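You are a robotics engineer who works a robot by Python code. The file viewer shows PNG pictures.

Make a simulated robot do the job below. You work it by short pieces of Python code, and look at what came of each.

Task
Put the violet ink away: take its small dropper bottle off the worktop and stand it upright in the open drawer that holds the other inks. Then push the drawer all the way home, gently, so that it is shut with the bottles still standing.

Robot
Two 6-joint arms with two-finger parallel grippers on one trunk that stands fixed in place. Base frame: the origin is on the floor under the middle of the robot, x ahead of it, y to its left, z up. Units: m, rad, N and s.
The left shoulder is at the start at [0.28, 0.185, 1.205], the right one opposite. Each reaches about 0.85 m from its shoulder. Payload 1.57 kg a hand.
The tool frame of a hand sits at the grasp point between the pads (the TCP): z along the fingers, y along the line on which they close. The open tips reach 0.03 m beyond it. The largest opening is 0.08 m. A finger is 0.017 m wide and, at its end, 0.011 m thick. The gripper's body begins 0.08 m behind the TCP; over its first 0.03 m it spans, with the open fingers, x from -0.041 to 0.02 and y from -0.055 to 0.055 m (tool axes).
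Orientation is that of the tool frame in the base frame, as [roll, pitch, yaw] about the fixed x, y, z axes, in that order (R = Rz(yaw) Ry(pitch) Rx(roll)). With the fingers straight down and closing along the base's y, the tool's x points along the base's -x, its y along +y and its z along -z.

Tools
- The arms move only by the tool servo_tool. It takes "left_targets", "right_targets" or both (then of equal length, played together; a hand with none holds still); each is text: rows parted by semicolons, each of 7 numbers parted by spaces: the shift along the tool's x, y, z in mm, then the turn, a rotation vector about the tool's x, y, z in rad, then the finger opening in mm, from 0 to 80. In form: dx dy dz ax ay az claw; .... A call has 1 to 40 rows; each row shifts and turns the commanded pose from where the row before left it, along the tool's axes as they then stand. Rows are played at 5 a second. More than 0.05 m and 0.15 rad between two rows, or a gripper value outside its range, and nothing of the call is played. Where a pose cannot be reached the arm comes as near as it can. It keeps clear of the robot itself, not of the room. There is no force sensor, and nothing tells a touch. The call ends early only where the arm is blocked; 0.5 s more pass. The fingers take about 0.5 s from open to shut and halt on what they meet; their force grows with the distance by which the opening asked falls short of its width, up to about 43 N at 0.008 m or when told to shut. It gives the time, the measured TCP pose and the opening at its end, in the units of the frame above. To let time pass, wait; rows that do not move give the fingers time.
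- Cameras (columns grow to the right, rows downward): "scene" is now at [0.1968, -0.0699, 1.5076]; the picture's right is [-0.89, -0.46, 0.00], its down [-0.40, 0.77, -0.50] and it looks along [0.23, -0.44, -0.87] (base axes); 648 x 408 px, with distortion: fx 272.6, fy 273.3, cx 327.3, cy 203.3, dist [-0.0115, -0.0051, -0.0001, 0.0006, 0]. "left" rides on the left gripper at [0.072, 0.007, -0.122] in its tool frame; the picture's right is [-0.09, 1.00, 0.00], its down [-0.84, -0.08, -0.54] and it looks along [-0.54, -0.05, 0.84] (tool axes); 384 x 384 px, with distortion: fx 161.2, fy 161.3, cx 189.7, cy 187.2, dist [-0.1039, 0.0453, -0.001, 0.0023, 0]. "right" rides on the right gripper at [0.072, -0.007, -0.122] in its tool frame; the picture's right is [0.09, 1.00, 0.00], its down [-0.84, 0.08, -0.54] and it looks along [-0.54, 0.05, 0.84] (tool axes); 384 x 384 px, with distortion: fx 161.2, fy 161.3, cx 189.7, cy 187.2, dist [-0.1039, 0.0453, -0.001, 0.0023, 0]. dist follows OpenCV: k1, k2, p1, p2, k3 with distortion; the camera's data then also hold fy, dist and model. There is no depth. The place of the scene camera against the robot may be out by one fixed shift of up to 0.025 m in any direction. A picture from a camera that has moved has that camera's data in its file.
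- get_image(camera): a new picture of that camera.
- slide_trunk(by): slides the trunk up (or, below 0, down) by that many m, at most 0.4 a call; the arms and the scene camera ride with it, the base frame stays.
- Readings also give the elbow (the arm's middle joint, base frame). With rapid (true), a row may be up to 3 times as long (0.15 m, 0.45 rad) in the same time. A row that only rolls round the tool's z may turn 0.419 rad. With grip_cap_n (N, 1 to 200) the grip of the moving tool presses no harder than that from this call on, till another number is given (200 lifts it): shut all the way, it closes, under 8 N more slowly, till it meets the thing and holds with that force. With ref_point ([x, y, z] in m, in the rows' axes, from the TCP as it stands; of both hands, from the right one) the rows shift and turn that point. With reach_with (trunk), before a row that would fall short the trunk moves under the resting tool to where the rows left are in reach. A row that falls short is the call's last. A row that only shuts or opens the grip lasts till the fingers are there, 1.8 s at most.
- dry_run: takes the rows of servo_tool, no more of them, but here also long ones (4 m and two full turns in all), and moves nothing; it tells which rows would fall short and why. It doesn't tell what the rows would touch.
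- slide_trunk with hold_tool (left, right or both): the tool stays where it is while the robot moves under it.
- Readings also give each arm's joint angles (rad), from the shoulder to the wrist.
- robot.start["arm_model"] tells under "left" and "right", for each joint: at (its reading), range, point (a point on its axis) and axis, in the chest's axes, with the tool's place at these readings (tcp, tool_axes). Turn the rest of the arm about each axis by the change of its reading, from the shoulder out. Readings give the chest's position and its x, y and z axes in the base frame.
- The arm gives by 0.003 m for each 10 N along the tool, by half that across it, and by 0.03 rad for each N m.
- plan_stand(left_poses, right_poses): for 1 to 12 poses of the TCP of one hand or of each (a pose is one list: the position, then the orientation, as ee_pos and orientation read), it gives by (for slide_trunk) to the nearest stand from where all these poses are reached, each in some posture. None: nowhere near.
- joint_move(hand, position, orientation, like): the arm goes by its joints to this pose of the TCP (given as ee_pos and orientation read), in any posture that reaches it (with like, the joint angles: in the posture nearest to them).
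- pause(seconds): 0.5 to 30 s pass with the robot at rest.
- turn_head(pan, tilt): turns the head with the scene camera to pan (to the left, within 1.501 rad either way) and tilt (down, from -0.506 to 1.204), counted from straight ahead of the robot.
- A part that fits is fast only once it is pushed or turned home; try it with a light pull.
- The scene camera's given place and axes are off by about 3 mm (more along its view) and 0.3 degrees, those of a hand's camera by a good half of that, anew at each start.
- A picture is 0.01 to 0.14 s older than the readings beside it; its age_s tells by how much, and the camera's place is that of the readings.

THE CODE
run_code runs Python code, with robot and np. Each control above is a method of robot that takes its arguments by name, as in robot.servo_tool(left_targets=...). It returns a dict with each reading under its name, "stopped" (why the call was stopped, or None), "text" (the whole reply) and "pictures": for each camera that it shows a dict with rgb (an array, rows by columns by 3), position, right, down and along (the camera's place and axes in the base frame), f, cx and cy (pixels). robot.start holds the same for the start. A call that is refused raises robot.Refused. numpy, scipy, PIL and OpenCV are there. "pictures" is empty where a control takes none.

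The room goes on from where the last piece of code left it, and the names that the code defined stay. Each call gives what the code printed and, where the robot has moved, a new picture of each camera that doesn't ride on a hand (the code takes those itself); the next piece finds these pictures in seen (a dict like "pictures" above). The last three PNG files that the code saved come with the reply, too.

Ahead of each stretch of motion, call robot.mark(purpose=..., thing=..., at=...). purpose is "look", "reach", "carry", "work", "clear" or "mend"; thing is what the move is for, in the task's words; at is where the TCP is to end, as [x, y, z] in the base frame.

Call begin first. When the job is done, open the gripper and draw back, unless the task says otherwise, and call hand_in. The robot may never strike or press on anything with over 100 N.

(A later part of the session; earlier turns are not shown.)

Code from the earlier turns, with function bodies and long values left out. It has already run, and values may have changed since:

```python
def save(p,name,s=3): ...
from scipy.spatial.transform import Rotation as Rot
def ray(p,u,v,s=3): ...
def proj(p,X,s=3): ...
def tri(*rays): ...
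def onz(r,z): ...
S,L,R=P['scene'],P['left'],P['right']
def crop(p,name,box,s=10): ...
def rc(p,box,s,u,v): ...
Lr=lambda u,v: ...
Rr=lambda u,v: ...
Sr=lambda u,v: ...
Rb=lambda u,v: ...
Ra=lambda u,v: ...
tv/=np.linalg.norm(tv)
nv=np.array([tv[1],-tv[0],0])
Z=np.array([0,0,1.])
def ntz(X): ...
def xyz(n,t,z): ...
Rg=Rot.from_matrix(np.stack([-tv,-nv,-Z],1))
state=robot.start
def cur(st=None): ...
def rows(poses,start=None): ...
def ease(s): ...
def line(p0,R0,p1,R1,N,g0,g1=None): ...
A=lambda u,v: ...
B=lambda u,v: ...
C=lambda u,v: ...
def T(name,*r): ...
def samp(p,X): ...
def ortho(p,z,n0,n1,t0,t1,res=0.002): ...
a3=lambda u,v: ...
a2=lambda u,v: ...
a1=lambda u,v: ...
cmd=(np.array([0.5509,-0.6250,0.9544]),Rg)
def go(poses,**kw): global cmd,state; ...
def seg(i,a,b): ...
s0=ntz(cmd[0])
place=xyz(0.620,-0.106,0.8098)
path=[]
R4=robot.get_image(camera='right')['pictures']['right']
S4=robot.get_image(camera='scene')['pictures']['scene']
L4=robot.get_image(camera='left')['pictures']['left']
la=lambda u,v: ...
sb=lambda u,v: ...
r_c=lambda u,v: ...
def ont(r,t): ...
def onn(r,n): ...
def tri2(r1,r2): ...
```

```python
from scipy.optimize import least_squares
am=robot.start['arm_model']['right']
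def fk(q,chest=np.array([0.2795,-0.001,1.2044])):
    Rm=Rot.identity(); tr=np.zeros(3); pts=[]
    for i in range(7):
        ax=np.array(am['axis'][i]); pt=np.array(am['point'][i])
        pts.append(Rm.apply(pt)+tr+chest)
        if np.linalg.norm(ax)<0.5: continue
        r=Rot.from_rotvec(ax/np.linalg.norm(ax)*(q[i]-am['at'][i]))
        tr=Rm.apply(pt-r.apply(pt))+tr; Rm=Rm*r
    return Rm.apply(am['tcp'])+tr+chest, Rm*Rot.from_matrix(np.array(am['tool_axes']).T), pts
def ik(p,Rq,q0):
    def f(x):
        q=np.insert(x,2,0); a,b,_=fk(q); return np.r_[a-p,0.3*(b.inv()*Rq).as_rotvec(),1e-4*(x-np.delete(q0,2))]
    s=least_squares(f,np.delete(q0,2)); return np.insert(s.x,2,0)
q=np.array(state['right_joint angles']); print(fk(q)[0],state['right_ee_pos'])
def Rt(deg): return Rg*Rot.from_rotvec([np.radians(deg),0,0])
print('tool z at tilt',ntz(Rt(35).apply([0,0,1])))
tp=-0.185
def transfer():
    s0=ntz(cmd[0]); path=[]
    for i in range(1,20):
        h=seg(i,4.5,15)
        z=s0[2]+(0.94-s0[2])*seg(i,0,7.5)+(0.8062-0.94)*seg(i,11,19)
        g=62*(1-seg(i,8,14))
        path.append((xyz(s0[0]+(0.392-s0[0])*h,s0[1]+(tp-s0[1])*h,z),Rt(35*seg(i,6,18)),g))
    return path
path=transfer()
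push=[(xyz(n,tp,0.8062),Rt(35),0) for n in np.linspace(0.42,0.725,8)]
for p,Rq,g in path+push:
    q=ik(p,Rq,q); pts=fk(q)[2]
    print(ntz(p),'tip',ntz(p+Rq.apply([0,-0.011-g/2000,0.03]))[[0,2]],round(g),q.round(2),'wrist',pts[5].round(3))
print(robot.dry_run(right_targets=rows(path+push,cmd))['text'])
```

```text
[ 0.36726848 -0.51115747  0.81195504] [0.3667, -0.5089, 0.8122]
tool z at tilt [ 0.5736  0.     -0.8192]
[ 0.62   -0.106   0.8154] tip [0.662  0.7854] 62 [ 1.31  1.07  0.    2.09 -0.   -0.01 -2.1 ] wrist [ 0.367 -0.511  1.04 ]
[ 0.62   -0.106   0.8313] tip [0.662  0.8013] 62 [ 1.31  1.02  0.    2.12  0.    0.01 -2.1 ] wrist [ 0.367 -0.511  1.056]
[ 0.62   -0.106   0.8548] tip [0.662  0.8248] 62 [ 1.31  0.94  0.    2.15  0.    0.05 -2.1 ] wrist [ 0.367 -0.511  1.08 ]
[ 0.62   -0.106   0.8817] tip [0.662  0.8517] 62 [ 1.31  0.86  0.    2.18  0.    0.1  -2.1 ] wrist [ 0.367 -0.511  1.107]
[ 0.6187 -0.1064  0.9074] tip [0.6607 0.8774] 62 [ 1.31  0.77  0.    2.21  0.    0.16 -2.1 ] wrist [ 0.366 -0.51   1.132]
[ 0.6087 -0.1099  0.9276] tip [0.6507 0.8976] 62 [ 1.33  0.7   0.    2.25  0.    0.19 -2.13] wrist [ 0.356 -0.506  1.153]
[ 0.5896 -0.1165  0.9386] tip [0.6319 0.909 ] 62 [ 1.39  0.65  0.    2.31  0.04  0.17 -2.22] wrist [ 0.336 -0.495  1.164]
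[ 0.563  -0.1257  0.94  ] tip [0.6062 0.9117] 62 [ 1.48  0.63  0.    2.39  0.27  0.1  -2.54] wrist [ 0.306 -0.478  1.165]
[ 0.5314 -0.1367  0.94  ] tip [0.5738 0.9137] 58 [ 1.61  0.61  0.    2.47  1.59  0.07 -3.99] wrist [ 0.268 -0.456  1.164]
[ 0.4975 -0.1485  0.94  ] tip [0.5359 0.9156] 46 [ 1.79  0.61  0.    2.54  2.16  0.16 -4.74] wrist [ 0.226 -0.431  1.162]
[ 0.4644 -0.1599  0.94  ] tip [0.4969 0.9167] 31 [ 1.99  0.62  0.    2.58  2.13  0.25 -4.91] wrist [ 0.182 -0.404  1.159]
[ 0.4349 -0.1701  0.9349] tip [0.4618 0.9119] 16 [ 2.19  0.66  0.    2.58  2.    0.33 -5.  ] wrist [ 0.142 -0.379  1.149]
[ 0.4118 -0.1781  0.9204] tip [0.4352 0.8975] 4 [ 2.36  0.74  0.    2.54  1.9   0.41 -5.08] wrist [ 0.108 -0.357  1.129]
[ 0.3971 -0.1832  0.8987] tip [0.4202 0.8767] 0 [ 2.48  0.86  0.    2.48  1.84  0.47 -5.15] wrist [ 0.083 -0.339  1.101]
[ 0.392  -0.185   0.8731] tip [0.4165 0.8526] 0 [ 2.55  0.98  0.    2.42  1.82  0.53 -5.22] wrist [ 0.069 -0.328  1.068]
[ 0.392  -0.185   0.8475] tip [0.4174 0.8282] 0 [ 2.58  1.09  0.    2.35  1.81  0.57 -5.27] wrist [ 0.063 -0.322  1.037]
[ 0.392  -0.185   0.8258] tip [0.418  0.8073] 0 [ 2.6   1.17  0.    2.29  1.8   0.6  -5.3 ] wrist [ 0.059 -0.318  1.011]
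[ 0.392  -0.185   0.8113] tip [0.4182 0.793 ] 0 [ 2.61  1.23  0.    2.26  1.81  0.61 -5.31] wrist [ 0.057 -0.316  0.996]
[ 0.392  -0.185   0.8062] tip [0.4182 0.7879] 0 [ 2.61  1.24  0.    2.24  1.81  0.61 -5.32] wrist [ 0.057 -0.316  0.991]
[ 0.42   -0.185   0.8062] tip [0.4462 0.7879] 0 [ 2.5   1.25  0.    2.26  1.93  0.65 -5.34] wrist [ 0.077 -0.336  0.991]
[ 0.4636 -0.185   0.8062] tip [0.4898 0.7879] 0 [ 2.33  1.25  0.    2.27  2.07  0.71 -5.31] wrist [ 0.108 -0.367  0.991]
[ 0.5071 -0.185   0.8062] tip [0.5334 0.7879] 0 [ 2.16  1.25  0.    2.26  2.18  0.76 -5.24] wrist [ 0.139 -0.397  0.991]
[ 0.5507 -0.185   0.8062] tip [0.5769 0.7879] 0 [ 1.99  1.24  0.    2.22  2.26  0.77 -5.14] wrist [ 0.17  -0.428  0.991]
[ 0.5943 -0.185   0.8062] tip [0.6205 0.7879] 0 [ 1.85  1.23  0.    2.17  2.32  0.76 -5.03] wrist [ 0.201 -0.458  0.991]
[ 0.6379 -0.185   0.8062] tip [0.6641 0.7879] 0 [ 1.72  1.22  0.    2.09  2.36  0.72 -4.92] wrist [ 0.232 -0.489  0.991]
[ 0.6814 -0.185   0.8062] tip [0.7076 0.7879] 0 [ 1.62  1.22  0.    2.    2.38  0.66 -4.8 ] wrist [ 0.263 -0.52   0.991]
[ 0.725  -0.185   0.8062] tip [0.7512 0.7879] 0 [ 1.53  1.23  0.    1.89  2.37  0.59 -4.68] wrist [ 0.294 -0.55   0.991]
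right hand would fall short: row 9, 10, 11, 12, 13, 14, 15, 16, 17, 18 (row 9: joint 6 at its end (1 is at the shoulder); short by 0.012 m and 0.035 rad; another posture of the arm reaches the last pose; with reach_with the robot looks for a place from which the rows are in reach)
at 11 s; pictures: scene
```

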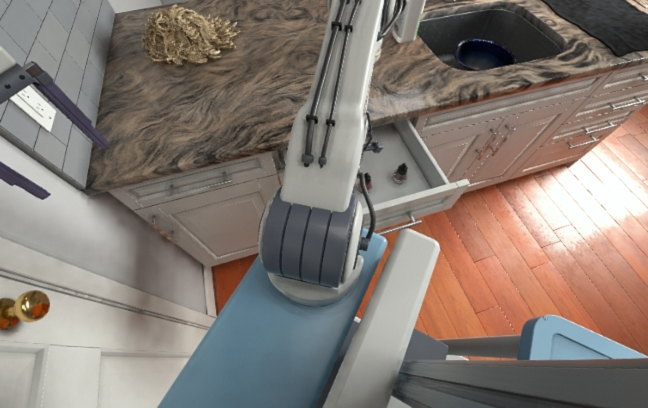

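```python
tp=-0.106; UP=0.13
def tcp_at(nbar,deg,zbar=0.802,r=0.006):
    a=np.radians(deg); nrm=np.array([np.cos(a),np.sin(a)]); zt=np.array([np.sin(a),-np.cos(a)])
    c=np.array([nbar,zbar])-(r+0.011)*nrm-0.017*zt
    return xyz(c[0],tp,c[1])
def transfer(s0):
    e=ntz(tcp_at(0.4448-0.018,0)); path=[]
    for i in range(1,15):
        path.append((xyz(s0[0]+(e[0]-s0[0])*seg(i,0,9.5),tp,s0[2]+(e[2]-s0[2])*seg(i,6,14)),Rg,64*(1-seg(i,1,7))))
    return path
def pushpath(n0,n1,N):
    out=[]
    for i in range(1,N+1):
        nb=n0+(n1-n0)*ease(i/N); deg=32*seg(nb,0.47,0.72)
        out.append((tcp_at(nb,deg),Rt(deg),0))
    return out
path=transfer(ntz(cmd[0]+UP*Z)); push=pushpath(0.4448-0.018,0.748,24)
q=np.array(state['right_joint angles'])
sh=[(p-UP*Z,Rq,g) for p,Rq,g in path+push]
for p,Rq,g in sh:
    q=ik(p,Rq,q); pts=fk(q)[2]
    print(ntz(p+UP*Z),round(g),q.round(2))
print(robot.dry_run(right_targets=rows(sh,cmd))['text'])
```

```text
[ 0.6143 -0.106   0.9398] 64 [ 1.32  1.08  0.    2.1  -0.   -0.04 -2.11]
[ 0.5978 -0.106   0.9398] 60 [ 1.34  1.08  0.    2.15 -0.   -0.08 -2.13]
[ 0.5724 -0.106   0.9398] 48 [ 1.39  1.08  0.    2.22 -0.   -0.16 -2.18]
[ 0.5407 -0.106   0.9398] 32 [ 1.46  1.09  0.    2.3  -0.   -0.25 -2.25]
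[ 0.5062 -0.106   0.9398] 16 [ 1.54  1.1   0.    2.38  0.   -0.34 -2.34]
[ 0.4727 -0.106   0.9398] 4 [ 1.65  1.12  0.    2.45  0.   -0.43 -2.44]
[ 0.4437 -0.106   0.9352] 0 [ 1.76  1.16  0.    2.49  0.   -0.51 -2.55]
[ 0.4225 -0.106   0.9221] 0 [ 1.85  1.23  0.    2.49  0.   -0.57 -2.64]
[ 0.4112 -0.106   0.9025] 0 [ 1.9   1.3   0.    2.45  0.   -0.61 -2.69]
[ 0.4098 -0.106   0.8794] 0 [ 1.91  1.38  0.    2.38  0.   -0.62 -2.7 ]
[ 0.4098 -0.106   0.8563] 0 [ 1.91  1.45  0.    2.32  0.   -0.63 -2.7 ]
[ 0.4098 -0.106   0.8367] 0 [ 1.91  1.51  0.    2.26  0.   -0.63 -2.7 ]
[ 0.4098 -0.106   0.8236] 0 [ 1.91  1.55  0.    2.22  0.   -0.62 -2.7 ]
[ 0.4098 -0.106   0.819 ] 0 [ 1.91  1.56  0.    2.2   0.   -0.62 -2.7 ]
[ 0.4112 -0.106   0.819 ] 0 [ 1.9   1.56  0.    2.2   0.   -0.62 -2.69]
[ 0.4153 -0.106   0.819 ] 0 [ 1.88  1.56  0.    2.2   0.   -0.61 -2.67]
[ 0.422 -0.106  0.819] 0 [ 1.85  1.55  0.    2.19  0.   -0.6  -2.64]
[ 0.4313 -0.106   0.819 ] 0 [ 1.81  1.55  0.    2.18  0.   -0.59 -2.6 ]
[ 0.443 -0.106  0.819] 0 [ 1.76  1.54  0.    2.16  0.   -0.56 -2.55]
[ 0.4568 -0.106   0.819 ] 0 [ 1.71  1.53  0.    2.15 -0.   -0.53 -2.5 ]
[ 0.4725 -0.106   0.8189] 0 [ 1.66  1.52  0.    2.13 -0.01 -0.51 -2.44]
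[ 0.4896 -0.106   0.8185] 0 [ 1.61  1.51  0.    2.1  -0.05 -0.49 -2.37]
[ 0.5079 -0.106   0.8178] 0 [ 1.58  1.51  0.    2.08 -0.1  -0.5  -2.29]
[ 0.527  -0.106   0.8169] 0 [ 1.56  1.51  0.    2.06 -0.17 -0.52 -2.2 ]
[ 0.5467 -0.106   0.8157] 0 [ 1.54  1.51  0.    2.04 -0.24 -0.56 -2.13]
[ 0.5667 -0.106   0.8142] 0 [ 1.53  1.52  0.    2.02 -0.3  -0.61 -2.06]
[ 0.5868 -0.106   0.8127] 0 [ 1.52  1.54  0.    1.99 -0.36 -0.67 -2.  ]
[ 0.6067 -0.106   0.8112] 0 [ 1.51  1.56  0.    1.96 -0.4  -0.72 -1.95]
[ 0.6261 -0.106   0.8098] 0 [ 1.49  1.57  0.    1.92 -0.43 -0.76 -1.91]
[ 0.6446 -0.106   0.8088] 0 [ 1.46  1.59  0.    1.88 -0.45 -0.78 -1.86]
[ 0.6619 -0.106   0.808 ] 0 [ 1.44  1.59  0.    1.84 -0.46 -0.79 -1.83]
[ 0.6776 -0.106   0.8076] 0 [ 1.41  1.6   0.    1.81 -0.46 -0.78 -1.79]
[ 0.6914 -0.106   0.8074] 0 [ 1.39  1.6   0.    1.77 -0.46 -0.75 -1.76]
[ 0.7031 -0.106   0.8074] 0 [ 1.37  1.6   0.    1.74 -0.46 -0.73 -1.73]
[ 0.7123 -0.106   0.8074] 0 [ 1.35  1.59  0.    1.72 -0.46 -0.71 -1.71]
[ 0.7191 -0.106   0.8074] 0 [ 1.34  1.59  0.    1.7  -0.46 -0.69 -1.7 ]
[ 0.7232 -0.106   0.8074] 0 [ 1.33  1.59  0.    1.69 -0.46 -0.68 -1.69]
[ 0.7246 -0.106   0.8074] 0 [ 1.33  1.59  0.    1.68 -0.46 -0.68 -1.68]
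every row is in reach
at 11 s; pictures: scene
```

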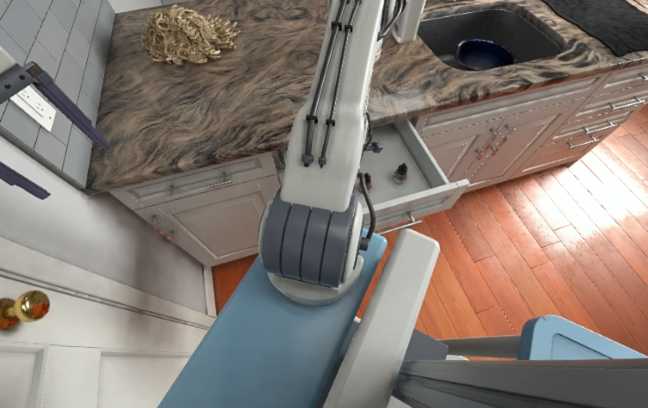

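```python
robot.mark(purpose='clear',thing='violet ink bottle',at=(cmd[0]+UP*Z).tolist())
go([(cmd[0],Rg,64)])
if state['right_grip_width']>0.058:
    state=robot.slide_trunk(by=UP); print(state['text'])
R5=robot.get_image(camera='right')['pictures']['right']; save(R5,'right.png')
L5=robot.get_image(camera='left')['pictures']['left']; save(L5,'left.png')
```

```text
time: 11.2
right_ee_pos: [0.368, -0.5109, 0.8111]
right_orientation: [-3.139, -0.002, -2.348]
right_grip_width: 0.0642
right_joint angles: [1.307, 1.082, 0.0, 2.077, -0.012, -0.021, -2.089]
right_elbow: [0.3605, -0.4813, 1.3296]
right joints allow a turn about the tool's z of: [6.283, -2.443]
trunk travel left (down, up): [-0.8, 0.19]
chest position: [0.2795, -0.001, 1.2043]
stopped None ntz [ 0.6207 -0.1054  0.8111] err [ 0.0009 -0.0001  0.0013]
time: 13.2
left_ee_pos: [0.598, -0.1135, 1.3787]
left_orientation: [-3.141, 0.0, -3.141]
left_grip_width: 0.08
left_joint angles: [-0.756, 0.347, 0.0, 1.438, 0.0, 1.356, 0.756]
left_elbow: [0.3882, 0.0843, 1.63]
right_ee_pos: [0.3683, -0.5109, 0.9407]
right_orientation: [-3.14, 0.0, -2.347]
right_grip_width: 0.0642
right_joint angles: [1.307, 1.084, 0.0, 2.077, -0.019, -0.021, -2.08]
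right_elbow: [0.3604, -0.4803, 1.4557]
trunk travel left (down, up): [-0.93, 0.06]
chest position: [0.2807, -0.0005, 1.336]
chest axes: [[1.0, 0.0, -0.0001], [0.0, 1.0, 0.0001], [0.0001, -0.0001, 1.0]]
head pan, tilt: [-1.087, 1.049]
at 13 s; pictures: scene, right.png, left.png
```

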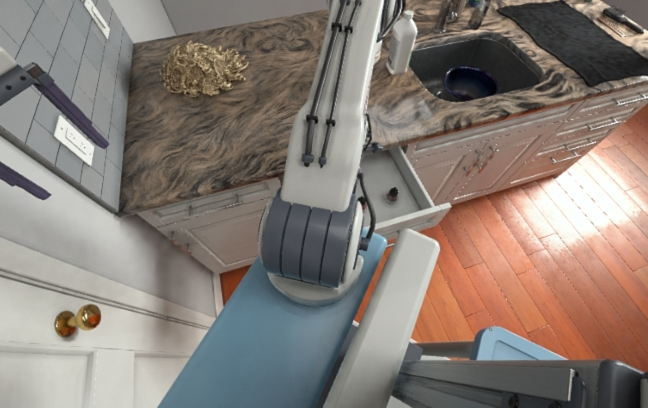

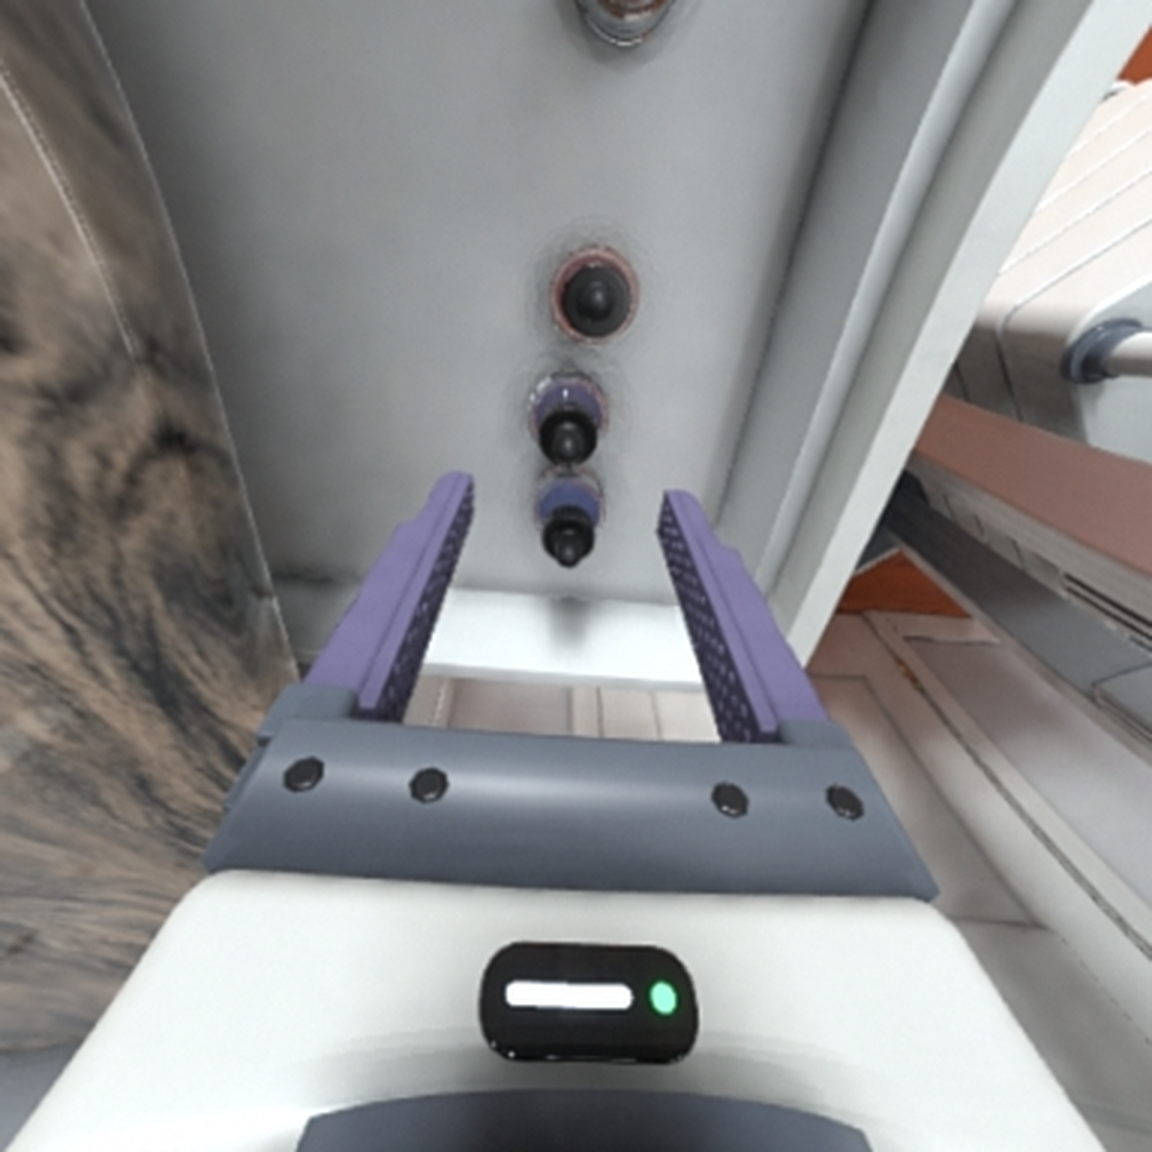

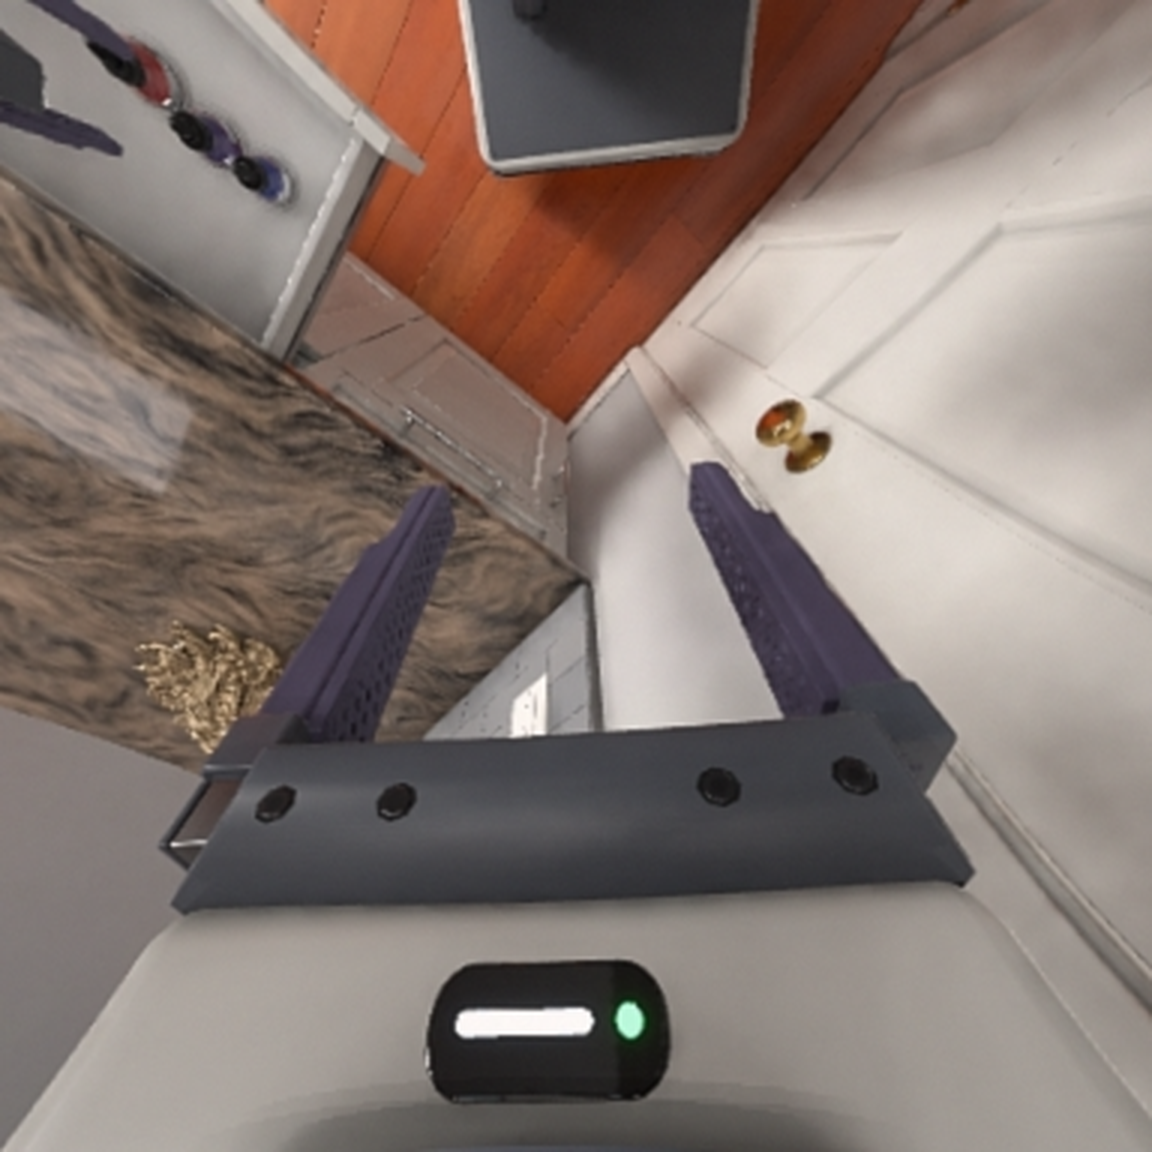

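```python
cmd=(xyz(0.6205,-0.1056,0.9405),Rg)
path=transfer(ntz(cmd[0]))
print(robot.dry_run(right_targets=rows(path,cmd))['text'])
robot.mark(purpose='reach',thing='drawer handle',at=path[-1][0].tolist())
go(path,grip_cap_n=200)
R6=robot.get_image(camera='right')['pictures']['right']; save(R6,'right.png')
L6=robot.get_image(camera='left')['pictures']['left']; crop(L6,'left.png',(0,0,200,200),6)
S6=robot.get_image(camera='scene')['pictures']['scene']; save(S6,'scene.png')
```

```text
every row is in reach
time: 16.5
right_ee_pos: [0.218, -0.3639, 0.8194]
right_orientation: [3.139, 0.001, -2.35]
right_grip_width: 0.0001
right_joint angles: [1.909, 1.56, 0.0, 2.197, 0.0, -0.611, -2.704]
right_elbow: [0.1694, -0.4965, 1.3047]
right joints allow a turn about the tool's z of: [5.585, -0.175]
trunk travel left (down, up): [-0.93, 0.06]
chest position: [0.2806, -0.0005, 1.3358]
stopped None ntz [ 0.4107 -0.1061  0.8194] err [ 0.0006 -0.0007  0.0004]
at 16 s; pictures: scene, right.png, left.png, scene.png
```

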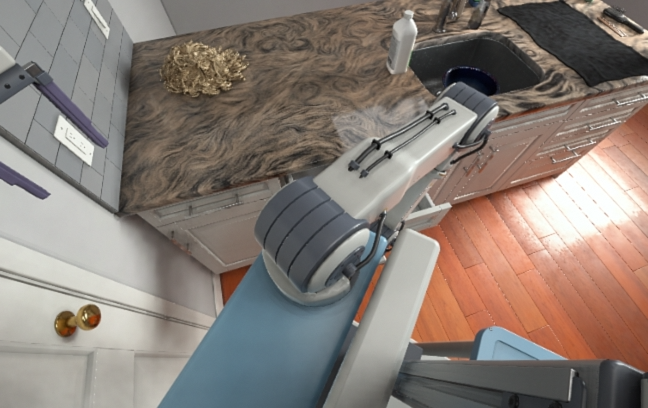

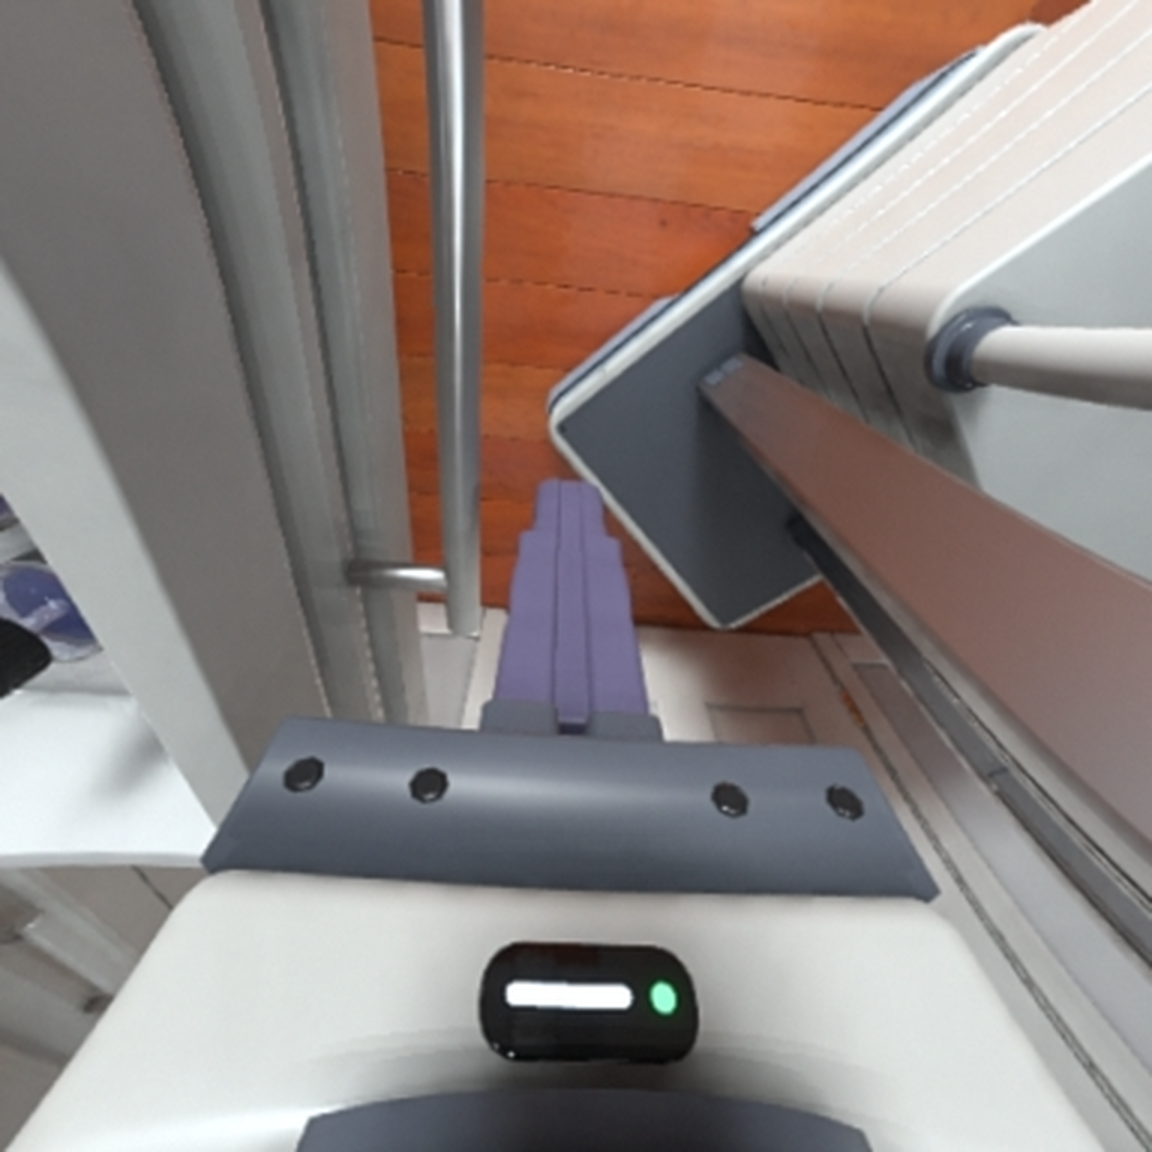

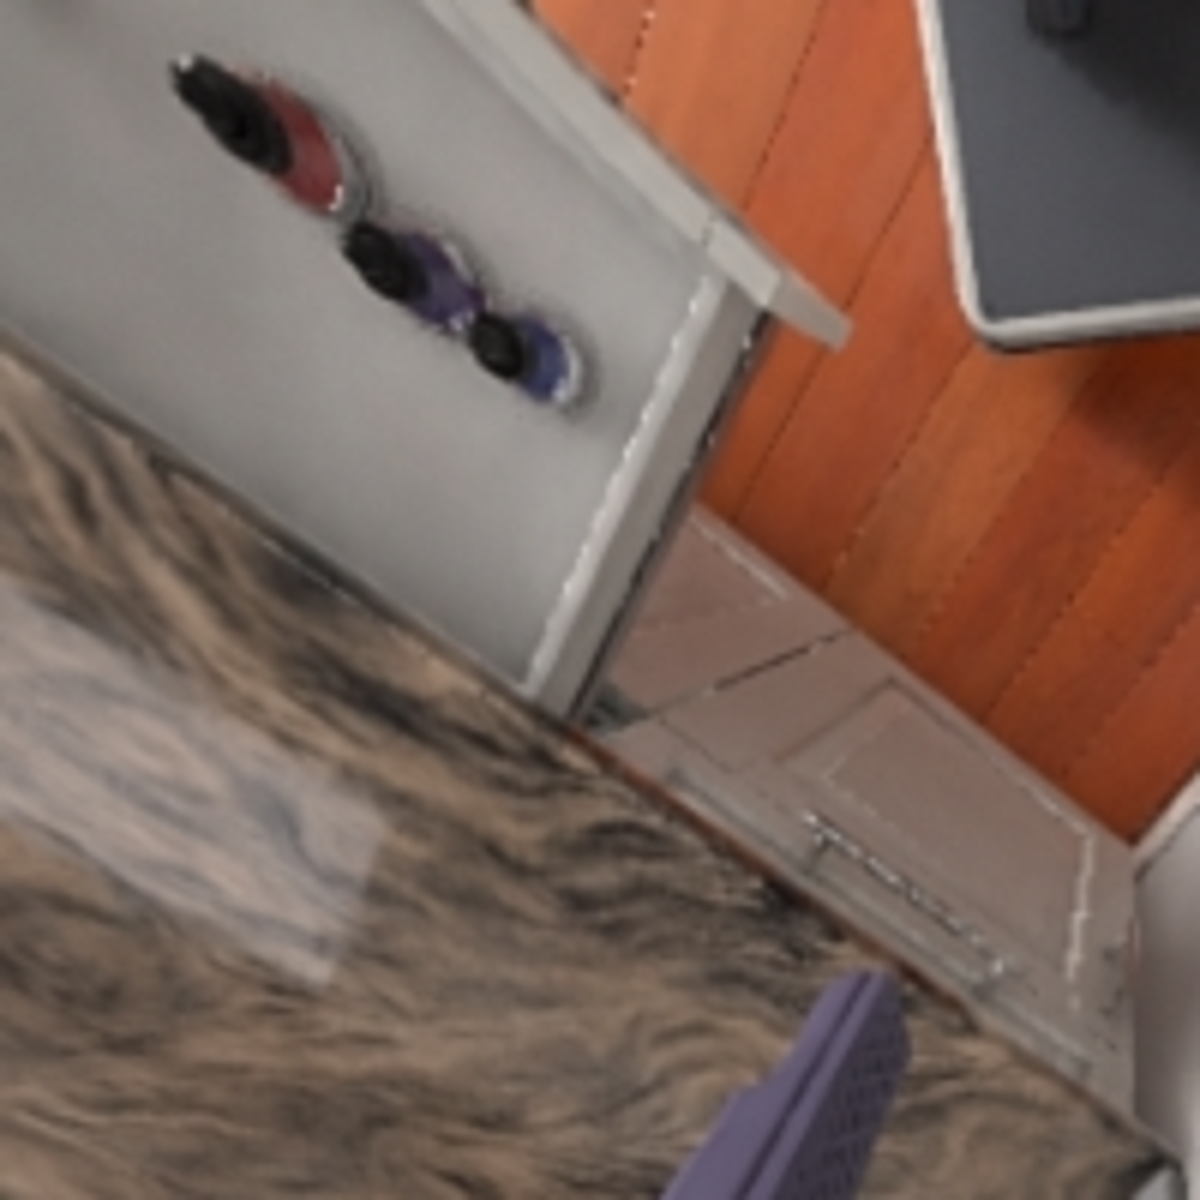

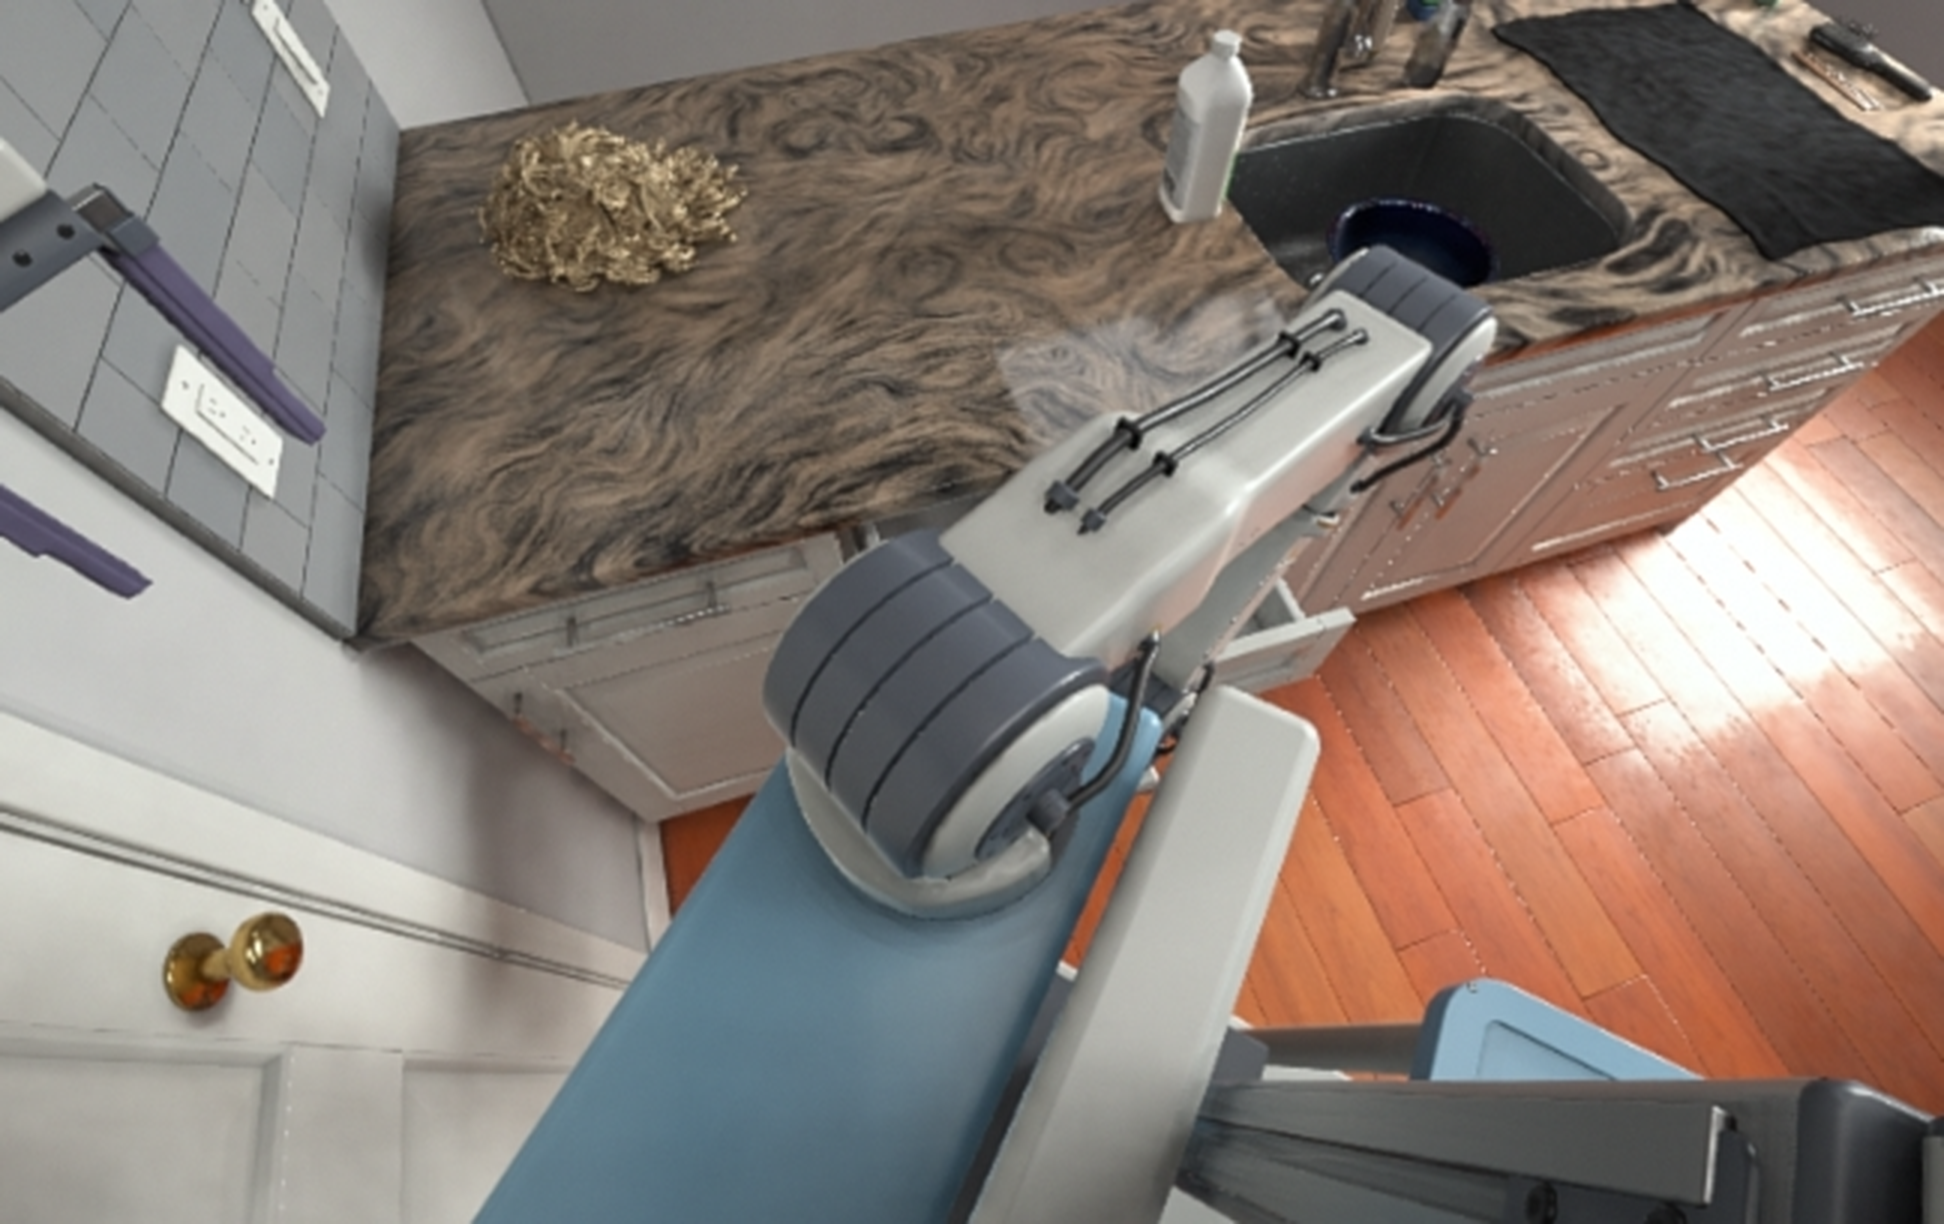

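```python
T('bar end',ray(R6,464,627),Rb(885,412))
T('post/bar',ray(R6,462,580),Rb(866,377))
print('bar line',tri2(ray(R6,459,300),Rb(760,210)))
for z in (0.802,):
    print('bar edges',ntz(onz(ray(R6,434,300),z)),ntz(onz(ray(R6,483,300),z)))
print('front top outer edge',[ntz(onz(ray(R6,u,v),0.878)) for u,v in [(0,255),(130,520),(252,775)]])
print('front bottom edge',[ntz(onz(ray(R6,u,v),0.726)) for u,v in [(368,0),(396,300),(416,600)]])
tcp=np.array(state['right_ee_pos'])
for u,v in [(541,484),(535,527),(521,533),(496,700),(600,488),(606,533),(619,540)]:
    print((u,v),ntz(ont(ray(R6,u,v),tcp@tv-0.0085))-ntz(tcp))
```

```text
bar end [ 0.2689 -0.3603  0.8155] ntz [ 0.4444 -0.0678  0.8155] [0.0028, 0.0028]
post/bar [ 0.2584 -0.3706  0.8095] ntz [ 0.4442 -0.0825  0.8095] [0.001, 0.001]
bar line (array([ 0.4443, -0.1665,  0.7993]), array([ 0.4443, -0.1504,  0.7993]))
bar edges [ 0.4504 -0.1662  0.802 ] [ 0.4374 -0.1672  0.802 ]
front top outer edge [array([ 0.4818, -0.1728,  0.878 ]), array([ 0.483 , -0.1381,  0.878 ]), array([ 0.483 , -0.0684,  0.878 ])]
front bottom edge [array([ 0.4852, -0.2412,  0.726 ]), array([ 0.4847, -0.1585,  0.726 ]), array([ 0.4874, -0.0049,  0.726 ])]
(541, 484) [ 0.0082 -0.0085 -0.0206]
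(535, 527) [ 0.0084 -0.0085  0.0082]
(521, 533) [ 0.0119 -0.0085  0.0121]
(496, 700) [ 0.0115 -0.0085  0.0688]
(600, 488) [-0.011  -0.0085 -0.0213]
(606, 533) [-0.011  -0.0085  0.0084]
(619, 540) [-0.0143 -0.0085  0.0116]
at 16 s; pictures: none, as the robot has not moved
```

```python
push=pushpath(0.4448-0.018,0.733,28)
robot.mark(purpose='work',thing='drawer',at=tcp_at(0.747,32).tolist())
go(push)
R7=robot.get_image(camera='right')['pictures']['right']; save(R7,'right.png')
L7=robot.get_image(camera='left')['pictures']['left']; crop(L7,'left.png',(0,30,160,170),8)
S7=robot.get_image(camera='scene')['pictures']['scene']; save(S7,'scene.png')
```

```text
time: 22.4
right_ee_pos: [0.4305, -0.5751, 0.808]
right_orientation: [-2.585, -0.001, -2.348]
right_grip_width: 0.0001
right_joint angles: [1.356, 1.593, 0.0, 1.719, -0.461, -0.705, -1.716]
right_elbow: [0.3508, -0.5039, 1.2928]
right joints allow a turn about the tool's z of: [4.712, -1.222]
trunk travel left (down, up): [-0.93, 0.06]
chest position: [0.2807, -0.0007, 1.3358]
stopped None ntz [ 0.7103 -0.1073  0.808 ] err [-0.0004 -0.0014  0.0006]
at 22 s; pictures: scene, right.png, left.png, scene.png
```

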